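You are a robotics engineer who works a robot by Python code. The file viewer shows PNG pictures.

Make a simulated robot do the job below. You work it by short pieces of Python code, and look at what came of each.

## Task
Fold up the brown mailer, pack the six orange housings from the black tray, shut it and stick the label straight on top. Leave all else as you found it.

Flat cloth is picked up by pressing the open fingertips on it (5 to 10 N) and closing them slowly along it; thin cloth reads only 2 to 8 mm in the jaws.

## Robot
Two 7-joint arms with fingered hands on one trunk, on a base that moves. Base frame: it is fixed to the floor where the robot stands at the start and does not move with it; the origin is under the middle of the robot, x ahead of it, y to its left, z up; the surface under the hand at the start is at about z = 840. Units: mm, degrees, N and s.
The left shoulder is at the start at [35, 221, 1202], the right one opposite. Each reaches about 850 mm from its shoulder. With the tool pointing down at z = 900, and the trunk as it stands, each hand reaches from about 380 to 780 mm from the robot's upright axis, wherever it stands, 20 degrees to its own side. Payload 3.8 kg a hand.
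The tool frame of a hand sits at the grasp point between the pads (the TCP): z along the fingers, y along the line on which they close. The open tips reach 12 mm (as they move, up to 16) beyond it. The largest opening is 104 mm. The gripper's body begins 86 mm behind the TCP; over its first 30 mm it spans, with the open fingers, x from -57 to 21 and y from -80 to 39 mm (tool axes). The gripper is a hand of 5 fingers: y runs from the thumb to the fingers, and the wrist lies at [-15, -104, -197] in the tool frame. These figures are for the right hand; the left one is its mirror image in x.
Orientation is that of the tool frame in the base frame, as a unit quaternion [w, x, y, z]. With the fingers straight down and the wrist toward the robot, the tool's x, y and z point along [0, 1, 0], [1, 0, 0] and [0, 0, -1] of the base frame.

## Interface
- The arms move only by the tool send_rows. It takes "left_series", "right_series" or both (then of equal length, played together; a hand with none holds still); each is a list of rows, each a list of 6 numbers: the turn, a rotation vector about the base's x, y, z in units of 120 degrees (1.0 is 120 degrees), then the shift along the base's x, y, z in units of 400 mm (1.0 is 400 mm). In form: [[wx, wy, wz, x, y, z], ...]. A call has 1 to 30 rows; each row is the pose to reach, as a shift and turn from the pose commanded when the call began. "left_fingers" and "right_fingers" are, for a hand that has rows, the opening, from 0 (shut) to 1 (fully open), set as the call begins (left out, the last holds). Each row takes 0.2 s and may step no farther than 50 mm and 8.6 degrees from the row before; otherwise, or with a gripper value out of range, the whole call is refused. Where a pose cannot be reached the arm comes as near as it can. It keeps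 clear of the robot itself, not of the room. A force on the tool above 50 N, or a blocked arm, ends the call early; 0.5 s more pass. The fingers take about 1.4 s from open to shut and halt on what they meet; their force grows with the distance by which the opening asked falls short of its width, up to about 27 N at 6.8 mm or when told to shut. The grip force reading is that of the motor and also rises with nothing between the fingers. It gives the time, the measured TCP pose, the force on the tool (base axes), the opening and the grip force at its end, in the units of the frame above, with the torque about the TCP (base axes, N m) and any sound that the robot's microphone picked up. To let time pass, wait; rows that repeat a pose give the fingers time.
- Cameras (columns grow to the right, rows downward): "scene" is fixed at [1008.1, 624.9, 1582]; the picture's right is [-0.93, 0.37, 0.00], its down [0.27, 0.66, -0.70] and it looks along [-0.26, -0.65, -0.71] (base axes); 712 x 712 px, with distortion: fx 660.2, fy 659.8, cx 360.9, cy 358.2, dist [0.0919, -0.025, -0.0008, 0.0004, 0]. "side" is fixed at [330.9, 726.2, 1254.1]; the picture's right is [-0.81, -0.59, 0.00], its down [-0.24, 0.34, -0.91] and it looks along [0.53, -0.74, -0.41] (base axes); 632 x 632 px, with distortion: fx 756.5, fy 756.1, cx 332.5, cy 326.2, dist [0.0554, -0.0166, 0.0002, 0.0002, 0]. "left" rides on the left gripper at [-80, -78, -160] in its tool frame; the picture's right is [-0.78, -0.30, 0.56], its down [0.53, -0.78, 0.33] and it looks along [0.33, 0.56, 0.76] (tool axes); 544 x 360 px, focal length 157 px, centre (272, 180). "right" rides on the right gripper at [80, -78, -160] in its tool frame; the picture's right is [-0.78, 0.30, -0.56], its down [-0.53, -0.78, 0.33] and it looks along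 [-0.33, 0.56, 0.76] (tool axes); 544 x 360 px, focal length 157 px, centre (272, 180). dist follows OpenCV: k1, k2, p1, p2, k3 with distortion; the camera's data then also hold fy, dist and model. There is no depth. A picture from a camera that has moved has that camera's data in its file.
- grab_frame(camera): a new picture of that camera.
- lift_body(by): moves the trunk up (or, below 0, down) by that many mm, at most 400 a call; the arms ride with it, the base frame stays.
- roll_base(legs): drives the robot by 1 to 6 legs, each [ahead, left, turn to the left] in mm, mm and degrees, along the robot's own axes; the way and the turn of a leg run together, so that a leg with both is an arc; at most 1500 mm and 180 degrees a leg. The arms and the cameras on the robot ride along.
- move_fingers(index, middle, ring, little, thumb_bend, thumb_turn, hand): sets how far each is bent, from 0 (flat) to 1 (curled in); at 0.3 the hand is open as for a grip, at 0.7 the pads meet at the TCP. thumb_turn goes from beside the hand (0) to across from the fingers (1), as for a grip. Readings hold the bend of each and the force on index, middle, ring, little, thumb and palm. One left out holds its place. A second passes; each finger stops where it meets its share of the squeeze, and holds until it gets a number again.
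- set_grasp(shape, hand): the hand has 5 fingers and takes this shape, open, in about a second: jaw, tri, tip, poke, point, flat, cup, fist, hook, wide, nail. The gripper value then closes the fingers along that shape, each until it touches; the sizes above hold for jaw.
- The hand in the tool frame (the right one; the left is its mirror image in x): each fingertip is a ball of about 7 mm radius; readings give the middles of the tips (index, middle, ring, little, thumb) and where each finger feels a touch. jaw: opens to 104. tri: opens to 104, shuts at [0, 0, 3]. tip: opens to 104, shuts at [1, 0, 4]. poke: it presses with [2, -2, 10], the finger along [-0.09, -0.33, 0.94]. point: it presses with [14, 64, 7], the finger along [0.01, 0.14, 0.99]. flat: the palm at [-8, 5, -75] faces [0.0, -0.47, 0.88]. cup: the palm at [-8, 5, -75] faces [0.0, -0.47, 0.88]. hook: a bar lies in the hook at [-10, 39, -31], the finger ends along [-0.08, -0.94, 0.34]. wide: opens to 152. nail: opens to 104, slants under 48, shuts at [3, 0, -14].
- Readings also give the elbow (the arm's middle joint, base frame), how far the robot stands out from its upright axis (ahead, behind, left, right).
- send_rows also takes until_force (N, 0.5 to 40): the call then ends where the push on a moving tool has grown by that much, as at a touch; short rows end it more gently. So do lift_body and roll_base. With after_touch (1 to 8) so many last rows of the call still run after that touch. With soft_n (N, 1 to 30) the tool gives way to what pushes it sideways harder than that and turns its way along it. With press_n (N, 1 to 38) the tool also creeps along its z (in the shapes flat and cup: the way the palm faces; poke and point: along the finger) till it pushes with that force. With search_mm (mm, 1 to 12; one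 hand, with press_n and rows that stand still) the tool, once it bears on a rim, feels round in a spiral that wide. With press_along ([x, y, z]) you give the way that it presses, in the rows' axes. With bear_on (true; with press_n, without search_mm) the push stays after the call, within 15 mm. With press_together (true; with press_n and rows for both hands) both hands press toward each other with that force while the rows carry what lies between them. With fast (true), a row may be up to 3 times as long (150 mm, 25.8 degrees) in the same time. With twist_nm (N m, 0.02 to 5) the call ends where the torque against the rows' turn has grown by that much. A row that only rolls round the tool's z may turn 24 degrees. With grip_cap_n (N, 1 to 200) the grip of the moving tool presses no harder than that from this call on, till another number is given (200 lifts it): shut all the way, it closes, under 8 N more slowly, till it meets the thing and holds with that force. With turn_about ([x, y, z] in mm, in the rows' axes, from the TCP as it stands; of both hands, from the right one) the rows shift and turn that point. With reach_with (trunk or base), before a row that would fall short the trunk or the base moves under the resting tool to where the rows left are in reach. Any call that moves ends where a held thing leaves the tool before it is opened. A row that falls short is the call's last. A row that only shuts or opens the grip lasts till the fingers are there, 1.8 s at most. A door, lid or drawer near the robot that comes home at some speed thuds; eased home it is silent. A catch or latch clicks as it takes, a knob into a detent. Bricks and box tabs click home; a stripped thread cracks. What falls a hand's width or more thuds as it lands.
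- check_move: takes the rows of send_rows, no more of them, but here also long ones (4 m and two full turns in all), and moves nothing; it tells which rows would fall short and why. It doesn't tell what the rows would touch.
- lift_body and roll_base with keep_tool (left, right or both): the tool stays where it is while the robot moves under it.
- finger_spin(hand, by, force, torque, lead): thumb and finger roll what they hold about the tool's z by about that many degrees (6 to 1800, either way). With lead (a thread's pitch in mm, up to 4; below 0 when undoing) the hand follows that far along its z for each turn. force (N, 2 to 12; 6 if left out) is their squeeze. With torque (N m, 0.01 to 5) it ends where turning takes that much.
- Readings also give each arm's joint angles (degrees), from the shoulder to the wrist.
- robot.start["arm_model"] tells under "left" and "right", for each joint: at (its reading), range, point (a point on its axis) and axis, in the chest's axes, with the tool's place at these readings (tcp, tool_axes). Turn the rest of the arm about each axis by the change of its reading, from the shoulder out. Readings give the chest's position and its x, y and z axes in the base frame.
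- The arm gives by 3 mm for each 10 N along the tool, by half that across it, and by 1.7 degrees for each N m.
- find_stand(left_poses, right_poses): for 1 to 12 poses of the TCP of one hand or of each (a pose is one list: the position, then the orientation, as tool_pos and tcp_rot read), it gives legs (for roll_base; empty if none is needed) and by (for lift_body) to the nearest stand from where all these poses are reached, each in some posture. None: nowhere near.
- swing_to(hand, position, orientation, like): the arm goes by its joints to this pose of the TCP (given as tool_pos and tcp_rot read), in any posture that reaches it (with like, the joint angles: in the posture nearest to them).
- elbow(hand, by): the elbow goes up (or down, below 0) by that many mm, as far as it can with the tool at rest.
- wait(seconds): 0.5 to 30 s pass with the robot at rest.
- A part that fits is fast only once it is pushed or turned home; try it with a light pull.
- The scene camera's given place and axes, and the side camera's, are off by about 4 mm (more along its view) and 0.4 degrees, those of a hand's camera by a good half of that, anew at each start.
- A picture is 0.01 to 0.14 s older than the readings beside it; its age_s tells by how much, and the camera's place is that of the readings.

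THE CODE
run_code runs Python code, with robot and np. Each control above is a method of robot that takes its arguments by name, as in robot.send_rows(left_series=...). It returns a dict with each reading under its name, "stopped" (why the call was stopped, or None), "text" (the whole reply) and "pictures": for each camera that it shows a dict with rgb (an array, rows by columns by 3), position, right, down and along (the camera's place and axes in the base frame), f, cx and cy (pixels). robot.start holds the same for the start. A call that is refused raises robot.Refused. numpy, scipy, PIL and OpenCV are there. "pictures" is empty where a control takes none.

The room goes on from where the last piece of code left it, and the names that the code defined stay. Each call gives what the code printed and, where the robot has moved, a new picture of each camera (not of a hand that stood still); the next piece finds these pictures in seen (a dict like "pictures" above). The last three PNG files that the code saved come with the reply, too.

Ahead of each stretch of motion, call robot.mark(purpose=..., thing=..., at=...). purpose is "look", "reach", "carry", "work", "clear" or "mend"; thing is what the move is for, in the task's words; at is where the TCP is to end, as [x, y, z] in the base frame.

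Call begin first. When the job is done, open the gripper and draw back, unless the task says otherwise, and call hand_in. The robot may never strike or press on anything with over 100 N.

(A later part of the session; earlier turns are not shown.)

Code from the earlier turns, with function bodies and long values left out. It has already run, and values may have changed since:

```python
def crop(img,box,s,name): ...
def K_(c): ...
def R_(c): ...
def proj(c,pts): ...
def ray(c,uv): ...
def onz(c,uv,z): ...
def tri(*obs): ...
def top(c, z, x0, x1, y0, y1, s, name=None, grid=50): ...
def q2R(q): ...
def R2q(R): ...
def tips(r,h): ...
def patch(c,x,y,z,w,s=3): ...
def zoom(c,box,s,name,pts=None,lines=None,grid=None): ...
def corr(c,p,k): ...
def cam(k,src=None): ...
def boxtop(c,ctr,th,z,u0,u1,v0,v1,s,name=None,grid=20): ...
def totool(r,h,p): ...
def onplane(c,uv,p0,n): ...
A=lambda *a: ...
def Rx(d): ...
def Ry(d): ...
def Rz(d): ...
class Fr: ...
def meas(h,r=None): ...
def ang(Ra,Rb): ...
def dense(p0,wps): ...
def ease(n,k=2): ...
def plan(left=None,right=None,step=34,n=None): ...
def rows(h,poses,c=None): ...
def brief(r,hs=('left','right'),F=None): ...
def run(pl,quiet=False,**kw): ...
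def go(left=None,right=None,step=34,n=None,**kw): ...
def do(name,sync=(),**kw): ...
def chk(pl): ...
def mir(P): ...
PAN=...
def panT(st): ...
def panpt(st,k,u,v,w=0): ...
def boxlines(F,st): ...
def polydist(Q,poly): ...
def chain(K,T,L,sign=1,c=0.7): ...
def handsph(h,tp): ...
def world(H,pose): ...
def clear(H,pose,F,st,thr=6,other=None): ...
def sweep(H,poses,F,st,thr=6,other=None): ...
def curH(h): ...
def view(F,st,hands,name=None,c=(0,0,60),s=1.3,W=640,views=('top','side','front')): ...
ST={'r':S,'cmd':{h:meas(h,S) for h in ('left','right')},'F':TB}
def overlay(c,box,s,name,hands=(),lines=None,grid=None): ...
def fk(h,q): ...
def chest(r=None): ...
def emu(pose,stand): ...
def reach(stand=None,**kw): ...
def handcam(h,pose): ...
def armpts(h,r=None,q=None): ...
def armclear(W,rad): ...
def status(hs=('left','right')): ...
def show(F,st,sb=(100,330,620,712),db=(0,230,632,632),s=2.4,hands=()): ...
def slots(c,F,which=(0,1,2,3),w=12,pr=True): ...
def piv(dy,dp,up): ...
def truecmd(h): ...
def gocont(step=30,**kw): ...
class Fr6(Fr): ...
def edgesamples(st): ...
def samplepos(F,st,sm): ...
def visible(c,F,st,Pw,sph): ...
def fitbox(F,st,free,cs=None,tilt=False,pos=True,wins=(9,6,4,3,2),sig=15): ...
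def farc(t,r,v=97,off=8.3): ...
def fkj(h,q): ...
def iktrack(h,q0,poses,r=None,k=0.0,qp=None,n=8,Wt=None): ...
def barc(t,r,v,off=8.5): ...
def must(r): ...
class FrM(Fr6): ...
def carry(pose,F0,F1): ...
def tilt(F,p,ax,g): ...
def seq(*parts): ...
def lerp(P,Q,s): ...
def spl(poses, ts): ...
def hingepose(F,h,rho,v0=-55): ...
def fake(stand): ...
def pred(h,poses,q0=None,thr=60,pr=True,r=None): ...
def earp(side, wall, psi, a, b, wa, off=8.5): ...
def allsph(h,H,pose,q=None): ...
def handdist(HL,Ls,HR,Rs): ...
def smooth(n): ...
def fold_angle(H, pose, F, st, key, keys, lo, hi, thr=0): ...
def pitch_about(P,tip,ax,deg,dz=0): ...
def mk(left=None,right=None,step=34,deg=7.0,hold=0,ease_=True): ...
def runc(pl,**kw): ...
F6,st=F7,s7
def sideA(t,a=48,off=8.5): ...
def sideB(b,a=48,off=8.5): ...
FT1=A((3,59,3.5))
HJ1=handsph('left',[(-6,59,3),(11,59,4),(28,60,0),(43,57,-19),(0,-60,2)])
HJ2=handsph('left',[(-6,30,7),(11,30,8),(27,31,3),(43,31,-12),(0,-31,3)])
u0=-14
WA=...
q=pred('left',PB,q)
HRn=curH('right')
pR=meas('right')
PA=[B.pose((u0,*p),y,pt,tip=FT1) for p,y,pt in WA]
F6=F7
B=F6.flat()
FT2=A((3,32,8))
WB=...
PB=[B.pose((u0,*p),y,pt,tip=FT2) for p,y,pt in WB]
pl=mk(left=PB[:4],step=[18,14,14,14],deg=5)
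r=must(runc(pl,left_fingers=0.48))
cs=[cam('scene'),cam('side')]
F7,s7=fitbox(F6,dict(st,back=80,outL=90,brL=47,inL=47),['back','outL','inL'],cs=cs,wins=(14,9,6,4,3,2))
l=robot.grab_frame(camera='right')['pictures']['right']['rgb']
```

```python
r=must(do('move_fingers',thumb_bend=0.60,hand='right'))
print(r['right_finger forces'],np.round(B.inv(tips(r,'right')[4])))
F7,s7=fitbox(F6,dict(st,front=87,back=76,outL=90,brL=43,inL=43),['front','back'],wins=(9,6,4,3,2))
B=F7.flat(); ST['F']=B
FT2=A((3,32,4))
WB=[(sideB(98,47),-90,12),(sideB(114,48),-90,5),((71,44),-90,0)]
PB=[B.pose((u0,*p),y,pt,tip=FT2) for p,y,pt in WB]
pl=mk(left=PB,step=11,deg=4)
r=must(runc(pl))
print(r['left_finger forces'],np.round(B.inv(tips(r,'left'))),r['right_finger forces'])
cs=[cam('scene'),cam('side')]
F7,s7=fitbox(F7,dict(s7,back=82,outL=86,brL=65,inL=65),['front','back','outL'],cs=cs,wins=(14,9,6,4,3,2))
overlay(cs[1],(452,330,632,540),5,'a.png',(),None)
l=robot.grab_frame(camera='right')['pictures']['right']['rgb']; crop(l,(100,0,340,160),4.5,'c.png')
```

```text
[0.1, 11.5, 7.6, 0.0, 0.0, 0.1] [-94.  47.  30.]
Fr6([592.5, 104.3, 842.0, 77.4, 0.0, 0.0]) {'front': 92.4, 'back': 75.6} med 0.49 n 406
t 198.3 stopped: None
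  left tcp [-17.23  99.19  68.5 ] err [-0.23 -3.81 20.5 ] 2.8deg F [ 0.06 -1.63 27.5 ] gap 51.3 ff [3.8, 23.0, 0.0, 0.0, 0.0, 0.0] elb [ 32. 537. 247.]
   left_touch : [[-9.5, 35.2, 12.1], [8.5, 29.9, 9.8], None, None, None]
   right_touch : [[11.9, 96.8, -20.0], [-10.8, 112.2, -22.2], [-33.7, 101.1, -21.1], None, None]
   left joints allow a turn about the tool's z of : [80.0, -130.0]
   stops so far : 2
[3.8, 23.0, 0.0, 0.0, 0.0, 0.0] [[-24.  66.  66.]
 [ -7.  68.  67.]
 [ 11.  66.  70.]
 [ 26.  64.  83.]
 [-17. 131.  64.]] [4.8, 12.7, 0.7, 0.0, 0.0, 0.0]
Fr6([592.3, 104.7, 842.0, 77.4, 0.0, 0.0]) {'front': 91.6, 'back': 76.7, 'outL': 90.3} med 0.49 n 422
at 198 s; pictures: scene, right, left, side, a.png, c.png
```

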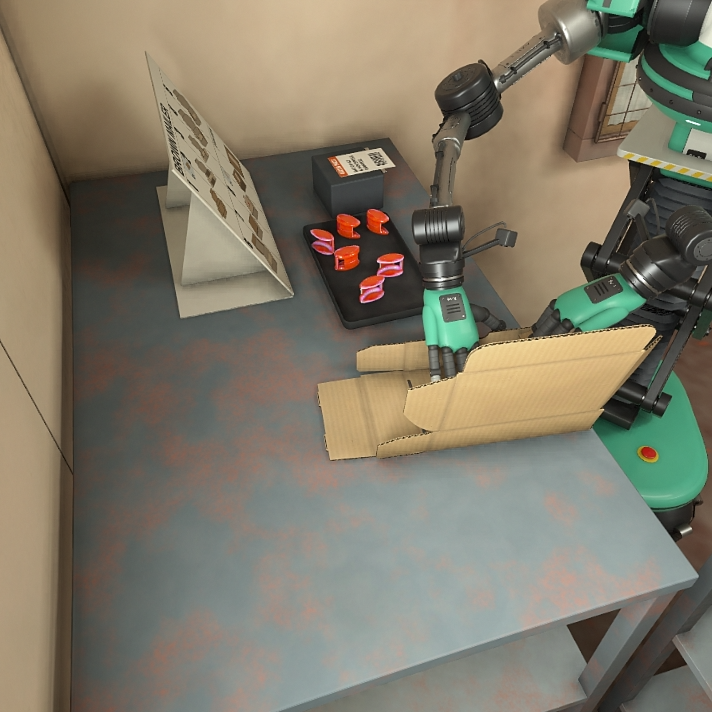

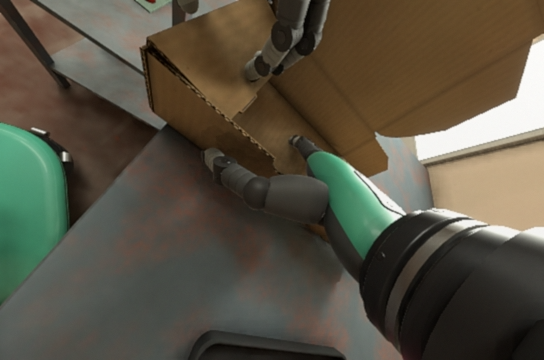

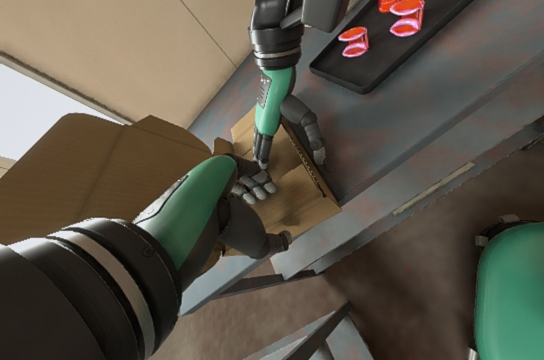

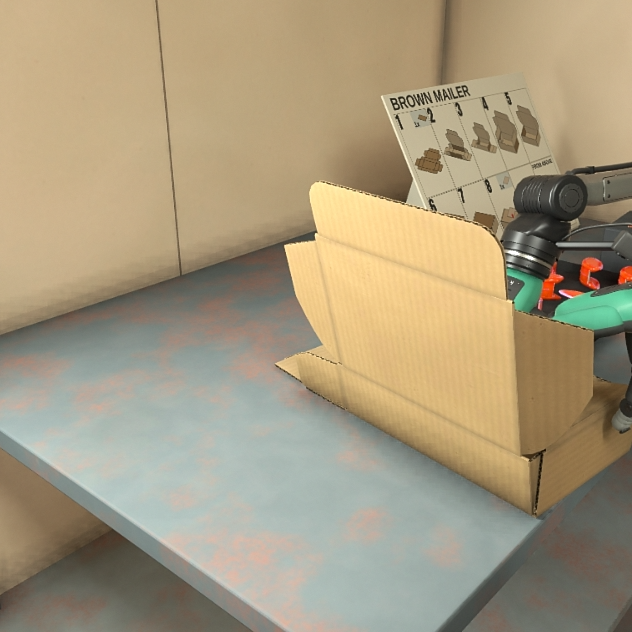

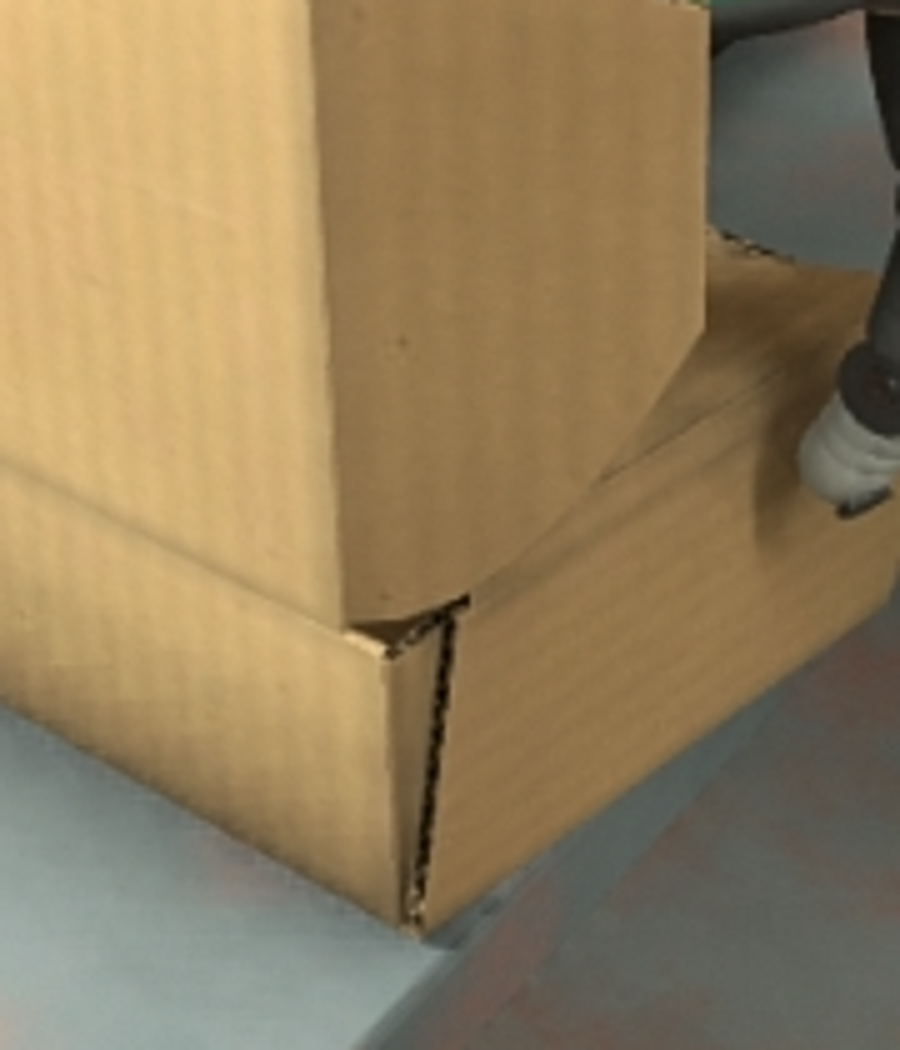

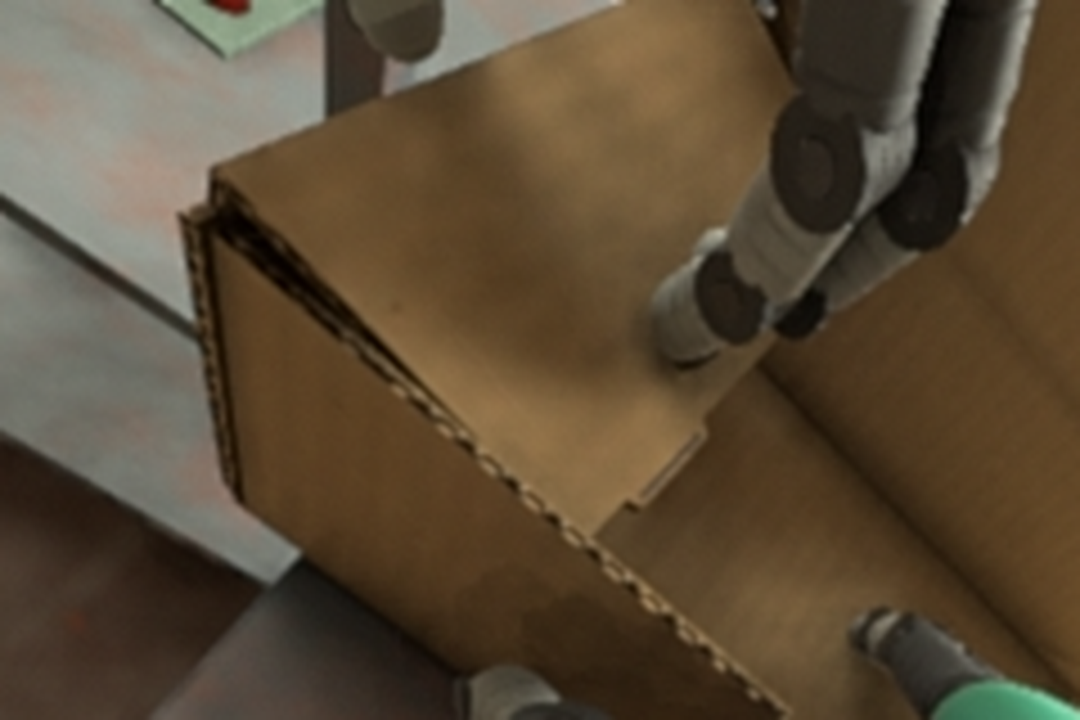

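```python
P=B.pose((u0,77,90),-90,10,tip=FT2)
robot.mark(purpose='mend',thing='left inner wall, caught on the front wall',at=list(map(float,P[0])))
r=must(runc(mk(left=[P],step=14,deg=4)))
print(r['left_finger forces'],np.round(B.inv(tips(r,'left'))),r['right_finger forces'])
cs=[cam('scene'),cam('side')]
F7,s7=fitbox(F7,dict(s7,front=85,back=76,outL=86,brL=40,inL=40),['front','back','outL'],cs=cs,wins=(14,9,6,4,3,2))
l=robot.grab_frame(camera='right')['pictures']['right']['rgb']; crop(l,(100,0,340,160),4.5,'c.png')
```

```text
t 199.8 stopped: None
  left tcp [-16.8  111.06  90.  ] err [0.2  1.85 1.62] 0.7deg F [0.41 1.83 0.  ] gap 50.1 ff [0.1, 0.8, 0.1, 0.0, 0.0, 0.0] elb [ 40. 570. 242.]
   left_touch : [None, [7.4, 30.6, 11.4], None, None, None]
   right_touch : [[11.6, 97.6, -20.9], [-10.1, 113.0, -22.8], [-31.6, 100.0, -22.4], None, None]
   left joints allow a turn about the tool's z of : [110.0, -170.0]
   stops so far : 2
[0.1, 0.8, 0.1, 0.0, 0.0, 0.0] [[-23.  79.  91.]
 [ -7.  78.  91.]
 [ 12.  78.  96.]
 [ 26.  79. 109.]
 [-17. 142.  81.]] [4.4, 9.4, 5.3, 0.1, 0.1, 0.0]
Fr6([592.1, 104.9, 842.0, 77.3, 0.0, 0.0]) {'front': 18.6, 'back': 76.6, 'outL': 80.9} med 0.5 n 441
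at 200 s; pictures: scene, left, side, c.png
```

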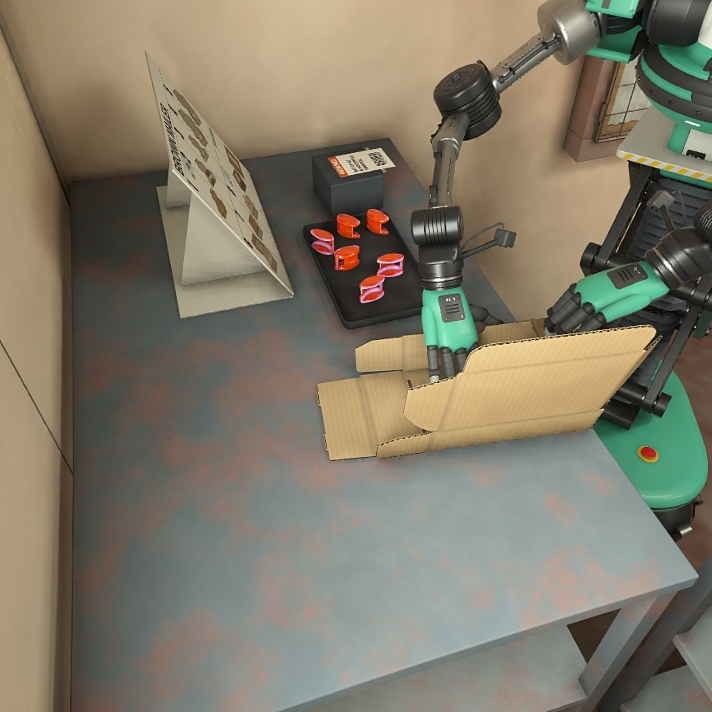

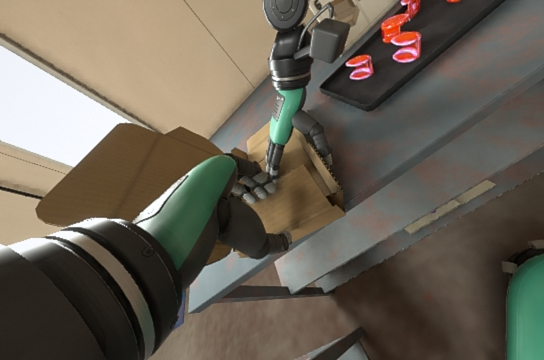

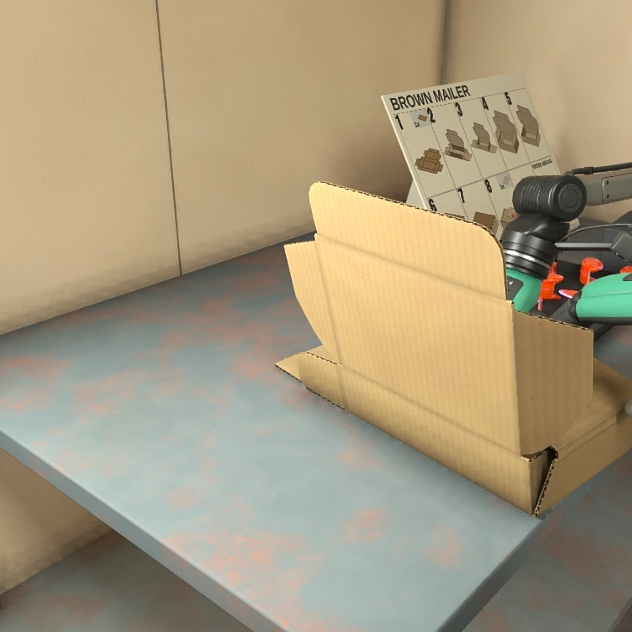

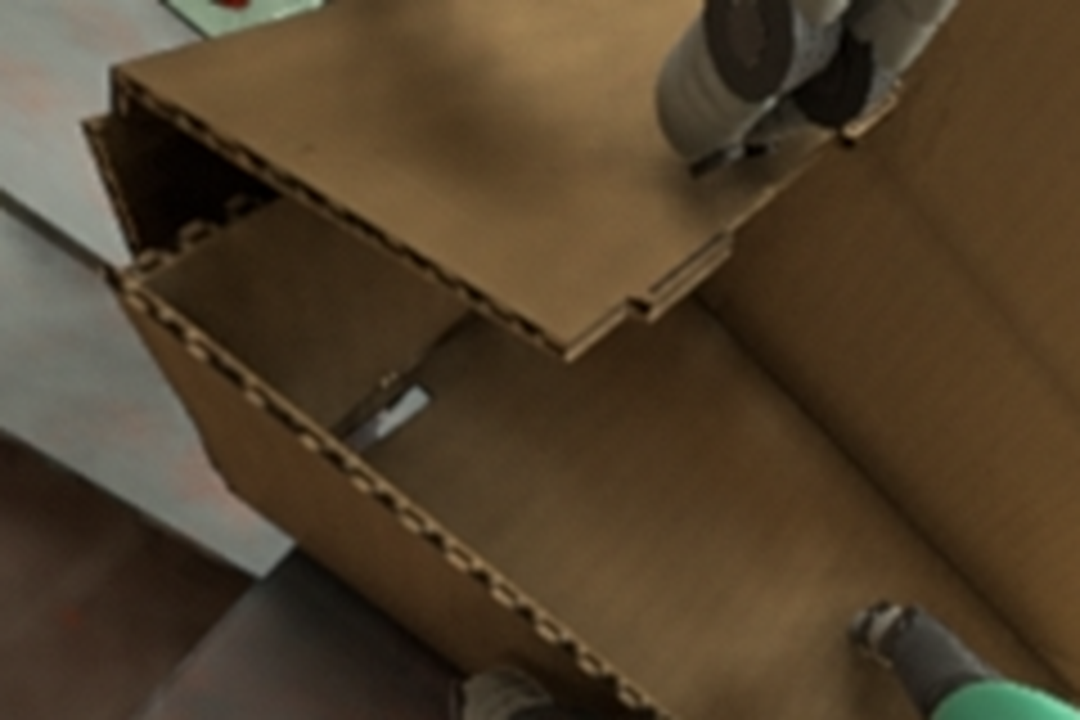

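```python
WB=[(sideB(88,46),-90,13),(sideB(103,47),-90,9),(sideB(116,48),-90,5),((71,44),-90,0)]
PB=[B.pose((u0,*p),y,pt,tip=FT2) for p,y,pt in WB]
robot.mark(purpose='work',thing='left inner wall of the mailer',at=list(map(float,PB[-1][0])))
r=runc(mk(left=PB,step=11,deg=4),until_force=12)
print(r['left_finger forces'],np.round(B.inv(tips(r,'left'))),r['right_finger forces'])
cs=[cam('scene'),cam('side')]
F7,s7=fitbox(F7,dict(s7,front=82,back=80,outL=86,brL=65,inL=65),['back','outL'],cs=cs,wins=(14,9,6,4,3,2))
overlay(cs[1],(452,330,632,540),5,'a.png',(),None)
l=robot.grab_frame(camera='right')['pictures']['right']['rgb']; crop(l,(100,0,340,160),4.5,'c.png')
```

```text
t 202.2 stopped: stopped in row 7 (left hand): the force on the tool changed by as much as was asked; the commanded pose now lies on the row's line, as far along as the tool got
  left tcp [-17.88  95.66  65.1 ] err [0. 0. 0.] 0.0deg F [-1.8  -2.04  3.8 ] gap 49.4 ff [0.0, 4.1, 0.0, 0.1, 0.0, 0.1] elb [ 34. 547. 244.]
   left_touch : [None, [7.9, 29.9, 12.0], None, None, None]
   right_touch : [None, [-10.5, 106.0, -15.6], [-31.8, 95.2, -14.3], None, [83.8, -0.9, -39.8]]
   left joints allow a turn about the tool's z of : [90.0, -140.0]
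   stops so far : 2
   stopped in row 7 (left hand) : the force on the tool changed by as much as was asked; the commanded pose now lies on the row's line, as far along as the tool got
[0.0, 4.1, 0.0, 0.1, 0.0, 0.1] [[-24.  65.  64.]
 [ -7.  64.  64.]
 [ 11.  62.  69.]
 [ 25.  62.  82.]
 [-18. 127.  58.]] [0.0, 6.3, 0.7, 0.0, 0.9, 0.0]
Fr6([592.3, 104.0, 842.0, 77.4, 0.0, 0.0]) {'back': 78.7, 'outL': 90.1} med 0.45 n 417
at 202 s; pictures: scene, right, left, side, a.png, c.png
```

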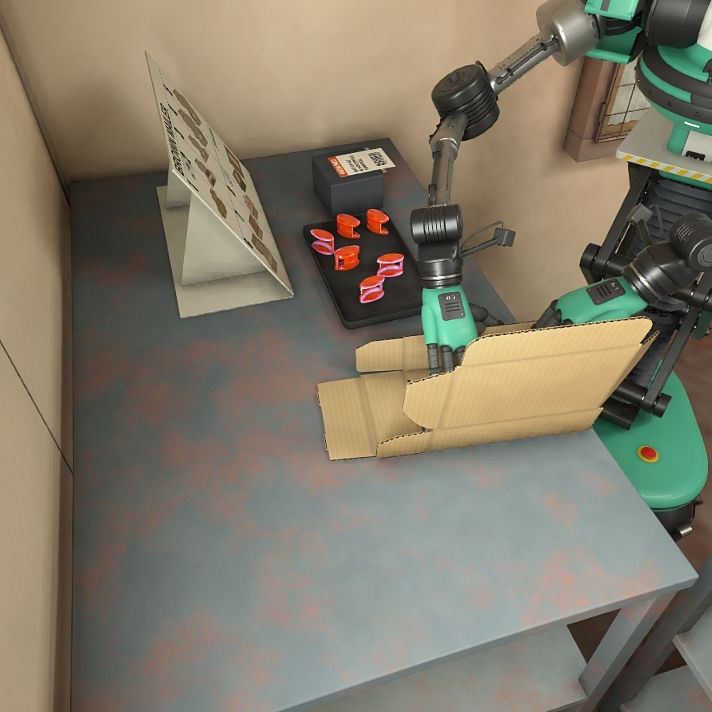

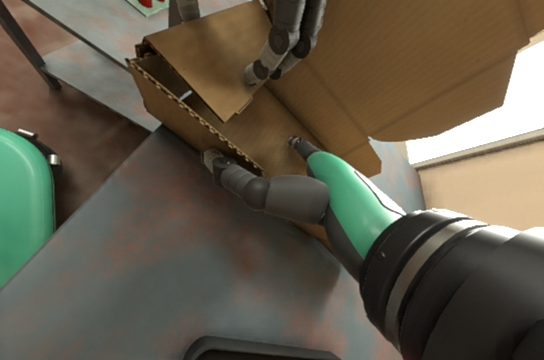

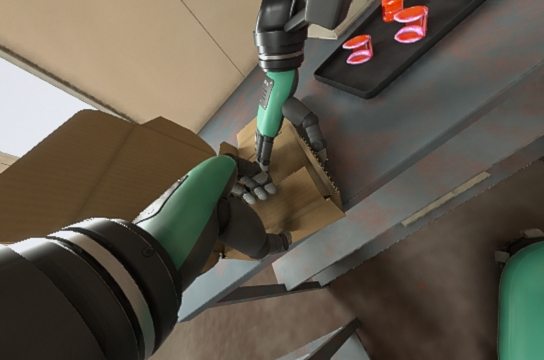

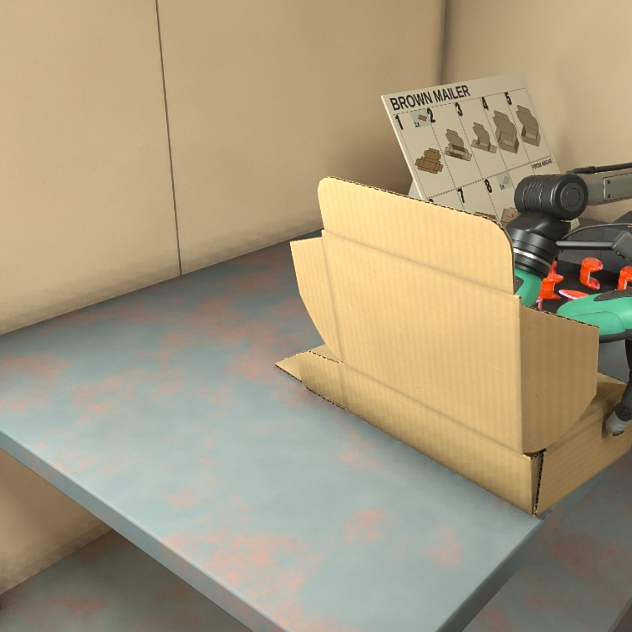

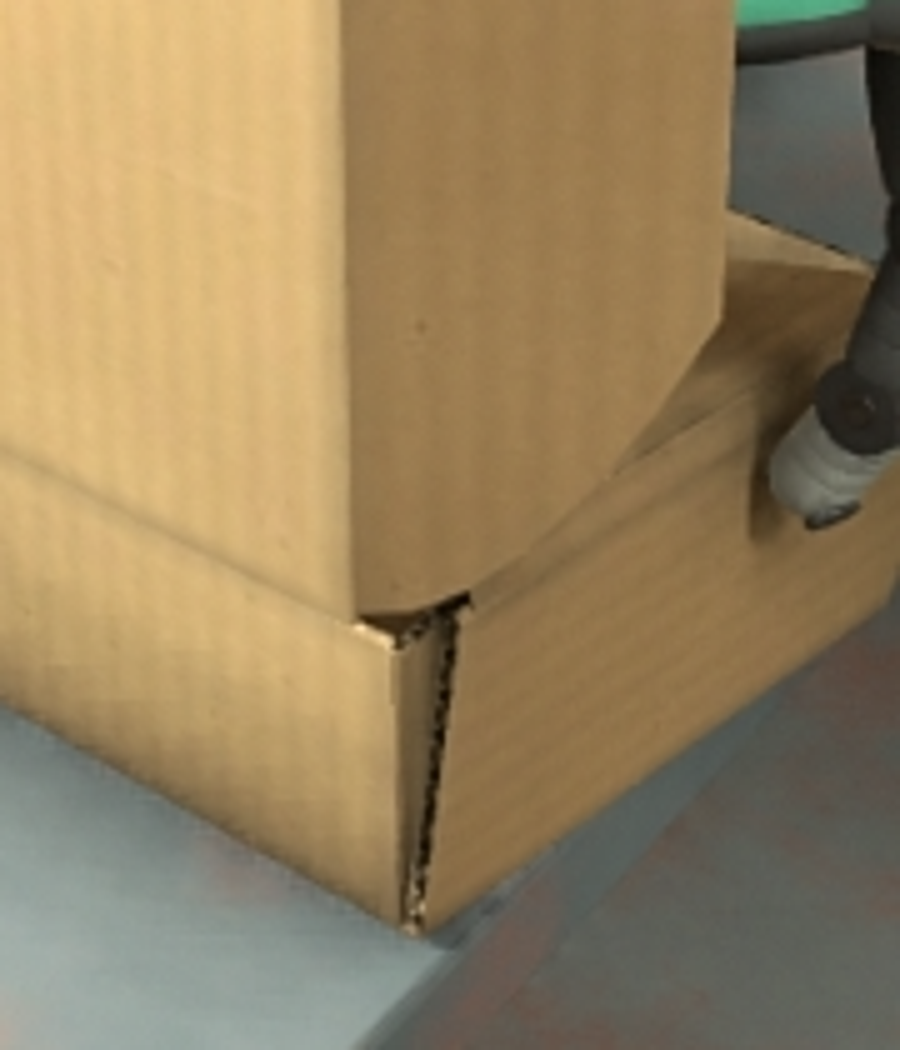

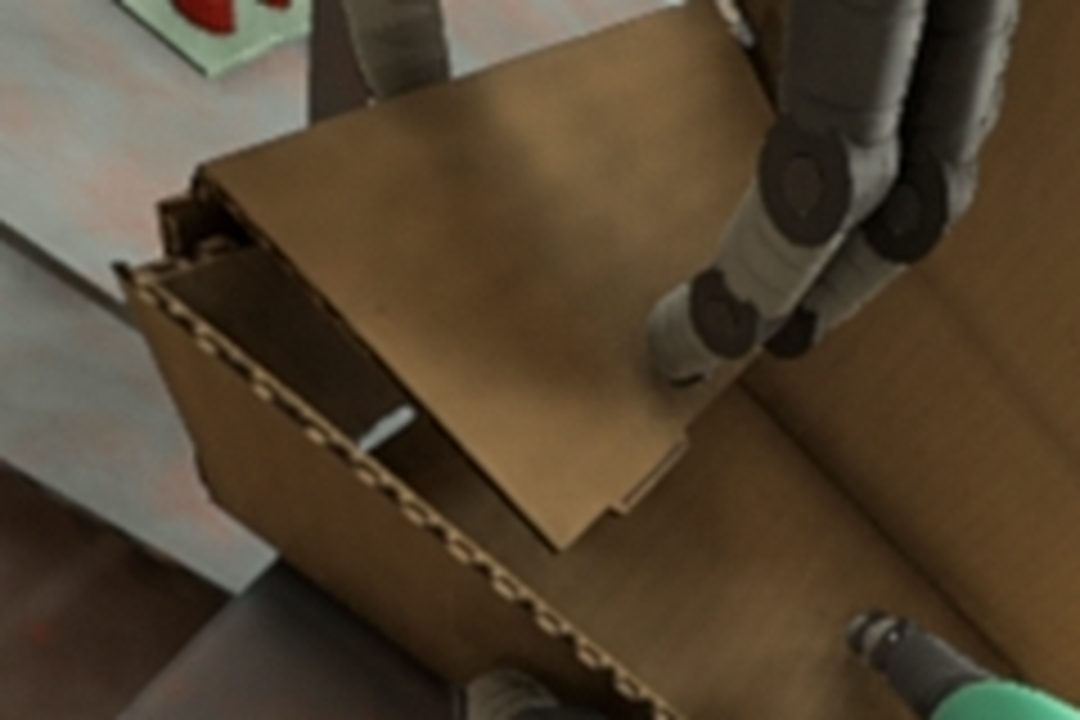

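```python
import inspect
for k in ['scene','side','left','right']:
    c=robot.grab_frame(camera=k)
    seen[k]=c['pictures'][k] if 'pictures' in c else c
print(status())
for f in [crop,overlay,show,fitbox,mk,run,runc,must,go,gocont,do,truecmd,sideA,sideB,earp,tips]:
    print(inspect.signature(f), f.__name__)
print(st)
```

```text
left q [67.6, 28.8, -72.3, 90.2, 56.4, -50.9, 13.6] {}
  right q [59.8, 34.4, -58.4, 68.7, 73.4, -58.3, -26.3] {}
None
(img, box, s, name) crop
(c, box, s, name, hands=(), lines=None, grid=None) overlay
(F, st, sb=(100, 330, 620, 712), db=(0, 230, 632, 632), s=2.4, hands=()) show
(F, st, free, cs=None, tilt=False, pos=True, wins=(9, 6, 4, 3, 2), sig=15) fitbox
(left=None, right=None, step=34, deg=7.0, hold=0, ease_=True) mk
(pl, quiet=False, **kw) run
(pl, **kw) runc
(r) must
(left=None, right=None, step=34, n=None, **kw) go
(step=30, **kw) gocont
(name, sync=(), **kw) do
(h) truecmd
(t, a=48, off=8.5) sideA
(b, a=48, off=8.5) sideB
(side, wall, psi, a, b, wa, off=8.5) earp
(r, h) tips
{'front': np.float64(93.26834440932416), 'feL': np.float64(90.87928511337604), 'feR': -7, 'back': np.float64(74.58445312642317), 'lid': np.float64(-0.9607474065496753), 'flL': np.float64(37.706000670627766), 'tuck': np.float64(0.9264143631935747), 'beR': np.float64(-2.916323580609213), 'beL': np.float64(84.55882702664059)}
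at 202 s; pictures: none, as the robot has not moved
```

```python
from PIL import Image
crop(seen['right']['rgb'],(0,0,544,360),2.6,'r.png')
crop(seen['scene']['rgb'],(150,330,600,712),3,'s.png')
crop(seen['side']['rgb'],(100,230,632,632),2.6,'d.png')
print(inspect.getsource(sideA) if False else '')
print(ST['r']['text'])
```

```text
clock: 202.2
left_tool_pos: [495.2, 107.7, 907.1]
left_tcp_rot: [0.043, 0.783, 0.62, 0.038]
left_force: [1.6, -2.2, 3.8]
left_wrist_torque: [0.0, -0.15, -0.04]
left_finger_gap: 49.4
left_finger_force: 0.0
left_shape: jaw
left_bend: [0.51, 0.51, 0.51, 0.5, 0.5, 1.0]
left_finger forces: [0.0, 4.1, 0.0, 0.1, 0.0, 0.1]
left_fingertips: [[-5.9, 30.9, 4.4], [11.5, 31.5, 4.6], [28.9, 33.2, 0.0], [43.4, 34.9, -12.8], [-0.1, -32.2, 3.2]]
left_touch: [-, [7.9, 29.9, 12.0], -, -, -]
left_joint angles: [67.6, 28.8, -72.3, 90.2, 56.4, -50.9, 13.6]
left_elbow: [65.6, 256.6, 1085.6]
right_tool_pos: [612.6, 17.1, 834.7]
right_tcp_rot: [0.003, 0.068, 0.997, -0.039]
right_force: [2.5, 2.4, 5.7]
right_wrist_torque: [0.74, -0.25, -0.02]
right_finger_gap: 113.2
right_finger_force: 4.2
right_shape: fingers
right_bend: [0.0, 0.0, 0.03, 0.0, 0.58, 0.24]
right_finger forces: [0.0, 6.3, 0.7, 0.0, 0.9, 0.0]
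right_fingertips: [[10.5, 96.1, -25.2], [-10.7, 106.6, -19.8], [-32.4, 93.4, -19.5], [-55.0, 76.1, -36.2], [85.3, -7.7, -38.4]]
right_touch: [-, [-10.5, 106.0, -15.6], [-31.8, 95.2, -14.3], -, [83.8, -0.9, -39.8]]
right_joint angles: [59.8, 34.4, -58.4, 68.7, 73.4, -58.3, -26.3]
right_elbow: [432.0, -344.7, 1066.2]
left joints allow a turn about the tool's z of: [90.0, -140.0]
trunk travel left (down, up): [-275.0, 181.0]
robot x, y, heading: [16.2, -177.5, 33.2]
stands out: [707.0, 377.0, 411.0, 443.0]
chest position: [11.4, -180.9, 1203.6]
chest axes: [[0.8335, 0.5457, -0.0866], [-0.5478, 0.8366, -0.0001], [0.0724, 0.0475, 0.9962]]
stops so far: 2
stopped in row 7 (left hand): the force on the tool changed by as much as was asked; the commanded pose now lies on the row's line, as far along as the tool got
at 202 s; pictures: r.png, s.png, d.png
```

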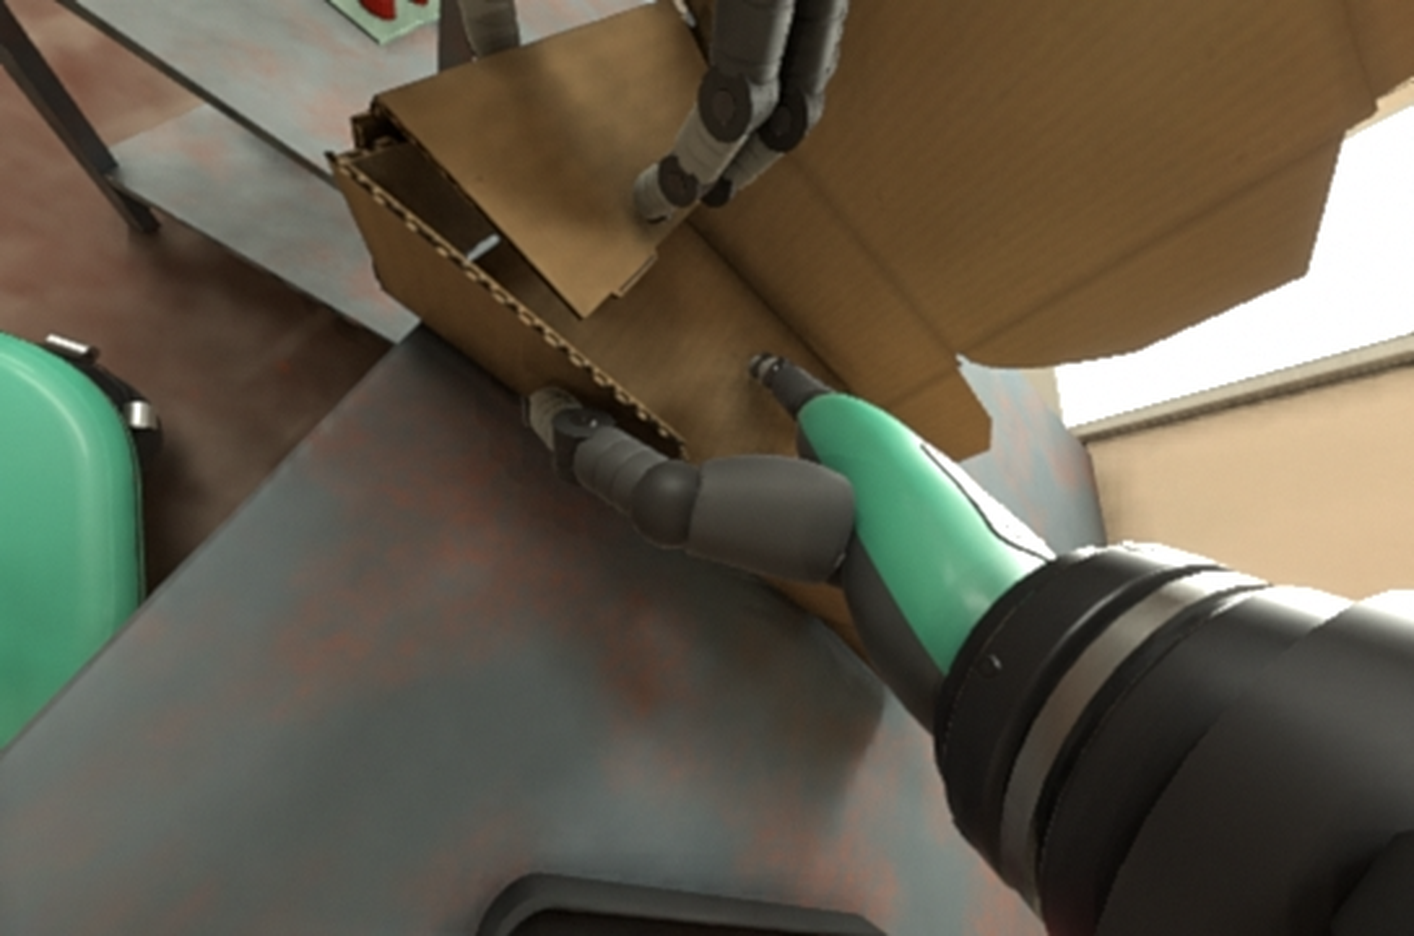

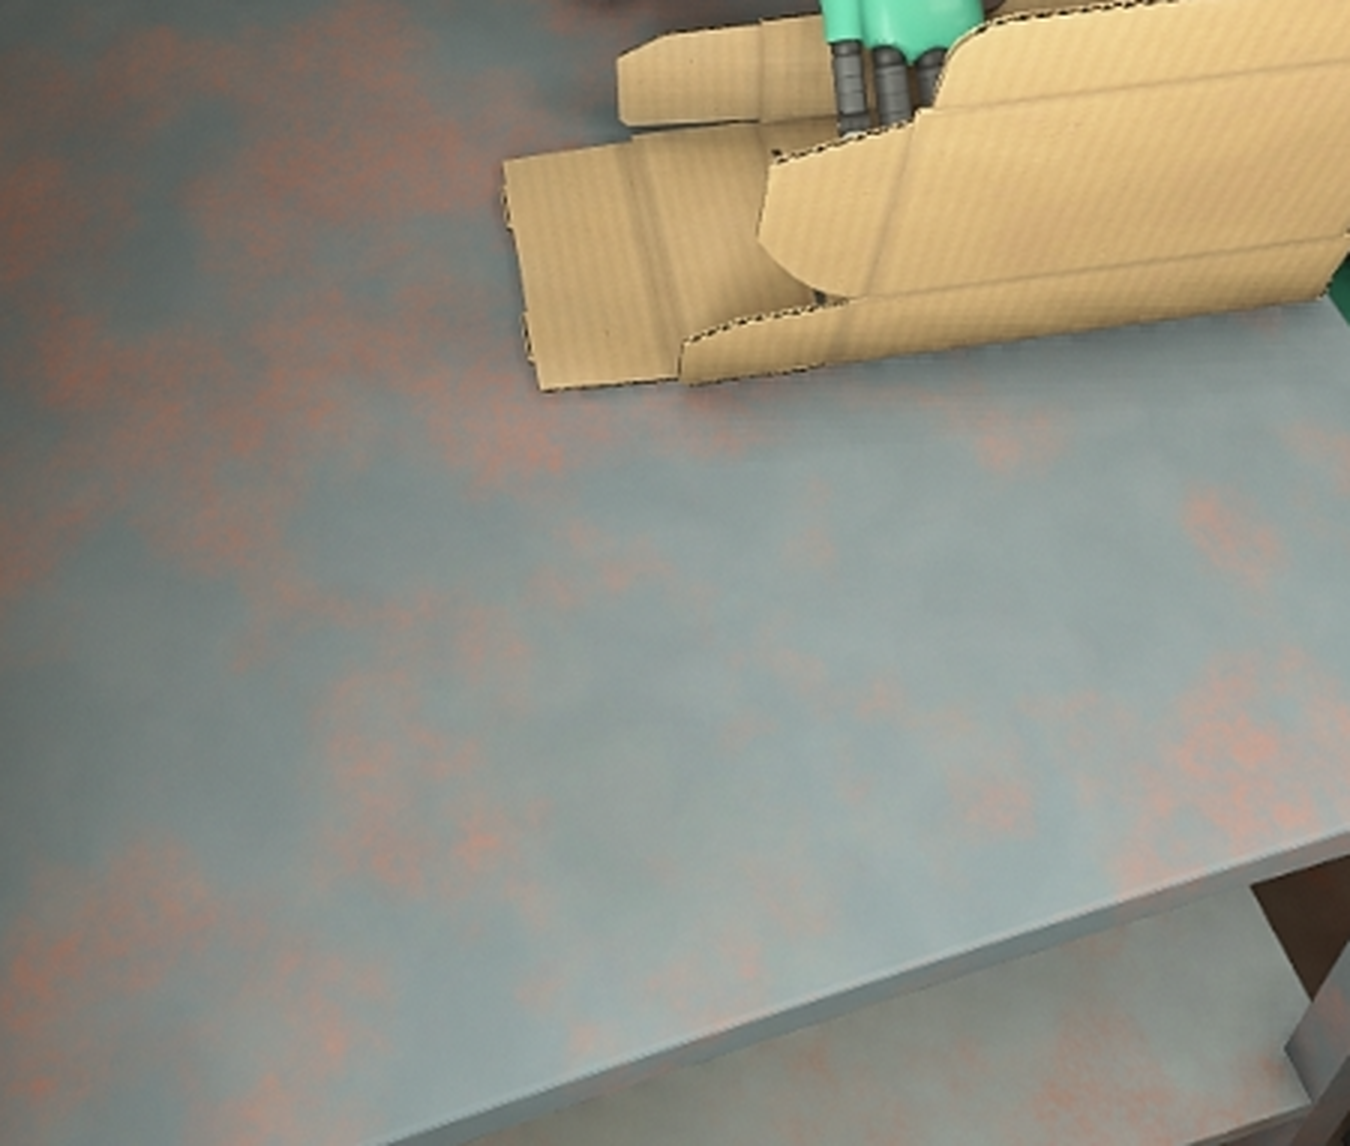

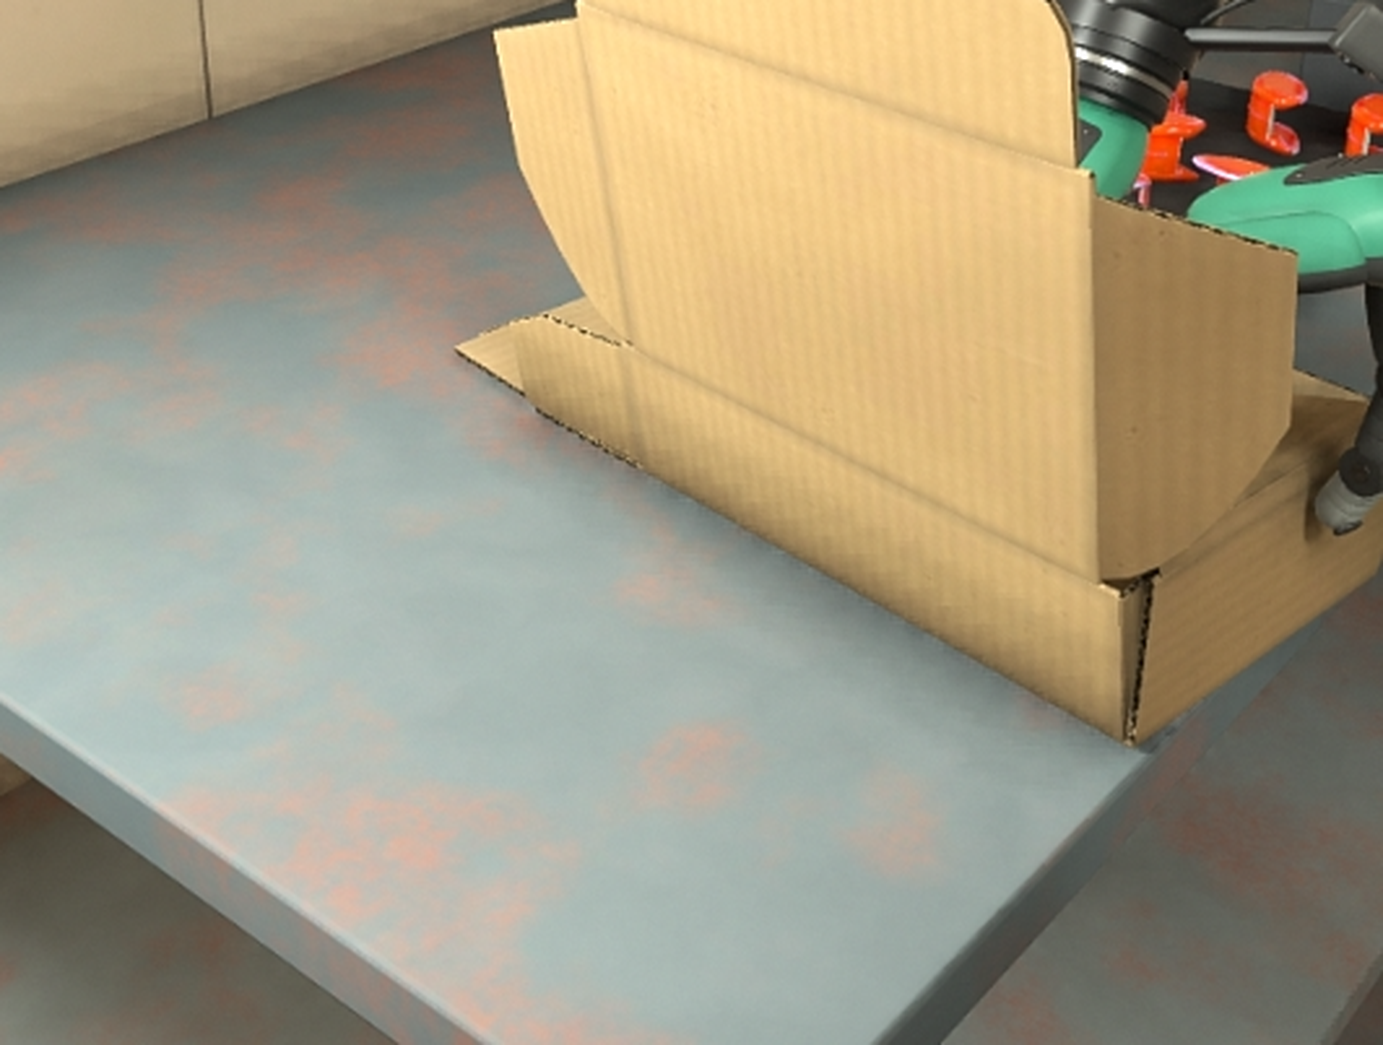

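```python
crop(seen['right']['rgb'],(115,15,285,150),8,'r.png')
crop(seen['left']['rgb'],(0,0,544,360),2.6,'s.png')
crop(seen['side']['rgb'],(480,380,632,540),7,'d.png')
print(PAN.keys())
for k in PAN: print(k,PAN[k])
```

```text
dict_keys(['base', 'front', 'back', 'lid', 'tuck', 'feL', 'beL', 'flL', 'outL', 'brL', 'inL', 'feR', 'beR', 'flR', 'outR', 'brR', 'inR'])
base (None, None, None, [(-76.5, -118.5), (-76.5, 118.5), (76.5, 118.5), (76.5, -118.5)])
front ('base', (-76.5, 0), (0, 1), [(-76.5, -115.5), (-140, -115.5), (-140, 115.5), (-76.5, 115.5)])
back ('base', (76.5, 0), (0, -1), [(76.5, -115.5), (140.5, -115.5), (140.5, 115.5), (76.5, 115.5)])
lid ('back', (140.5, 0), (0, -1), [(140.5, -107.5), (289.5, -107.5), (289.5, 107.5), (140.5, 107.5)])
tuck ('lid', (289.5, 0), (0, -1), [(289.5, -103), (326, -103), (340, -97), (346.5, -83), (346.5, 83), (340, 97), (326, 103), (289.5, 103)])
feL ('front', (0, 115.5), (1, 0), [(-80, 115.5), (-80, 184), (-84, 187.5), (-122, 187.5), (-135, 162), (-138, 115.5)])
beL ('back', (0, 115.5), (1, 0), [(80, 115.5), (80, 184), (84, 187.5), (122, 187.5), (135, 162), (138, 115.5)])
flL ('lid', (0, 107.5), (1, 0), [(143, 107.5), (144, 118), (150, 126), (162, 137), (182, 149), (206, 161.5), (264, 161.5), (283, 107.5)])
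outL ('base', (0, 118.5), (1, 0), [(-78, 118.5), (-78, 182), (78, 182), (78, 118.5)])
brL ('outL', (0, 182), (1, 0), [(-74, 182), (-74, 188), (74, 188), (74, 182)])
inL ('brL', (0, 188), (1, 0), [(-74, 188), (-71, 249.3), (71, 249.3), (74, 188)])
feR ('front', (0, -115.5), (-1, 0), [(-80, -115.5), (-80, -184), (-84, -187.5), (-122, -187.5), (-135, -162), (-138, -115.5)])
beR ('back', (0, -115.5), (-1, 0), [(80, -115.5), (80, -184), (84, -187.5), (122, -187.5), (135, -162), (138, -115.5)])
flR ('lid', (0, -107.5), (-1, 0), [(143, -107.5), (144, -118), (150, -126), (162, -137), (182, -149), (206, -161.5), (264, -161.5), (283, -107.5)])
outR ('base', (0, -118.5), (-1, 0), [(-78, -118.5), (-78, -182), (78, -182), (78, -118.5)])
brR ('outR', (0, -182), (-1, 0), [(-74, -182), (-74, -188), (74, -188), (74, -182)])
inR ('brR', (0, -188), (-1, 0), [(-74, -188), (-71, -249.3), (71, -249.3), (74, -188)])
at 202 s; pictures: r.png, s.png, d.png
```

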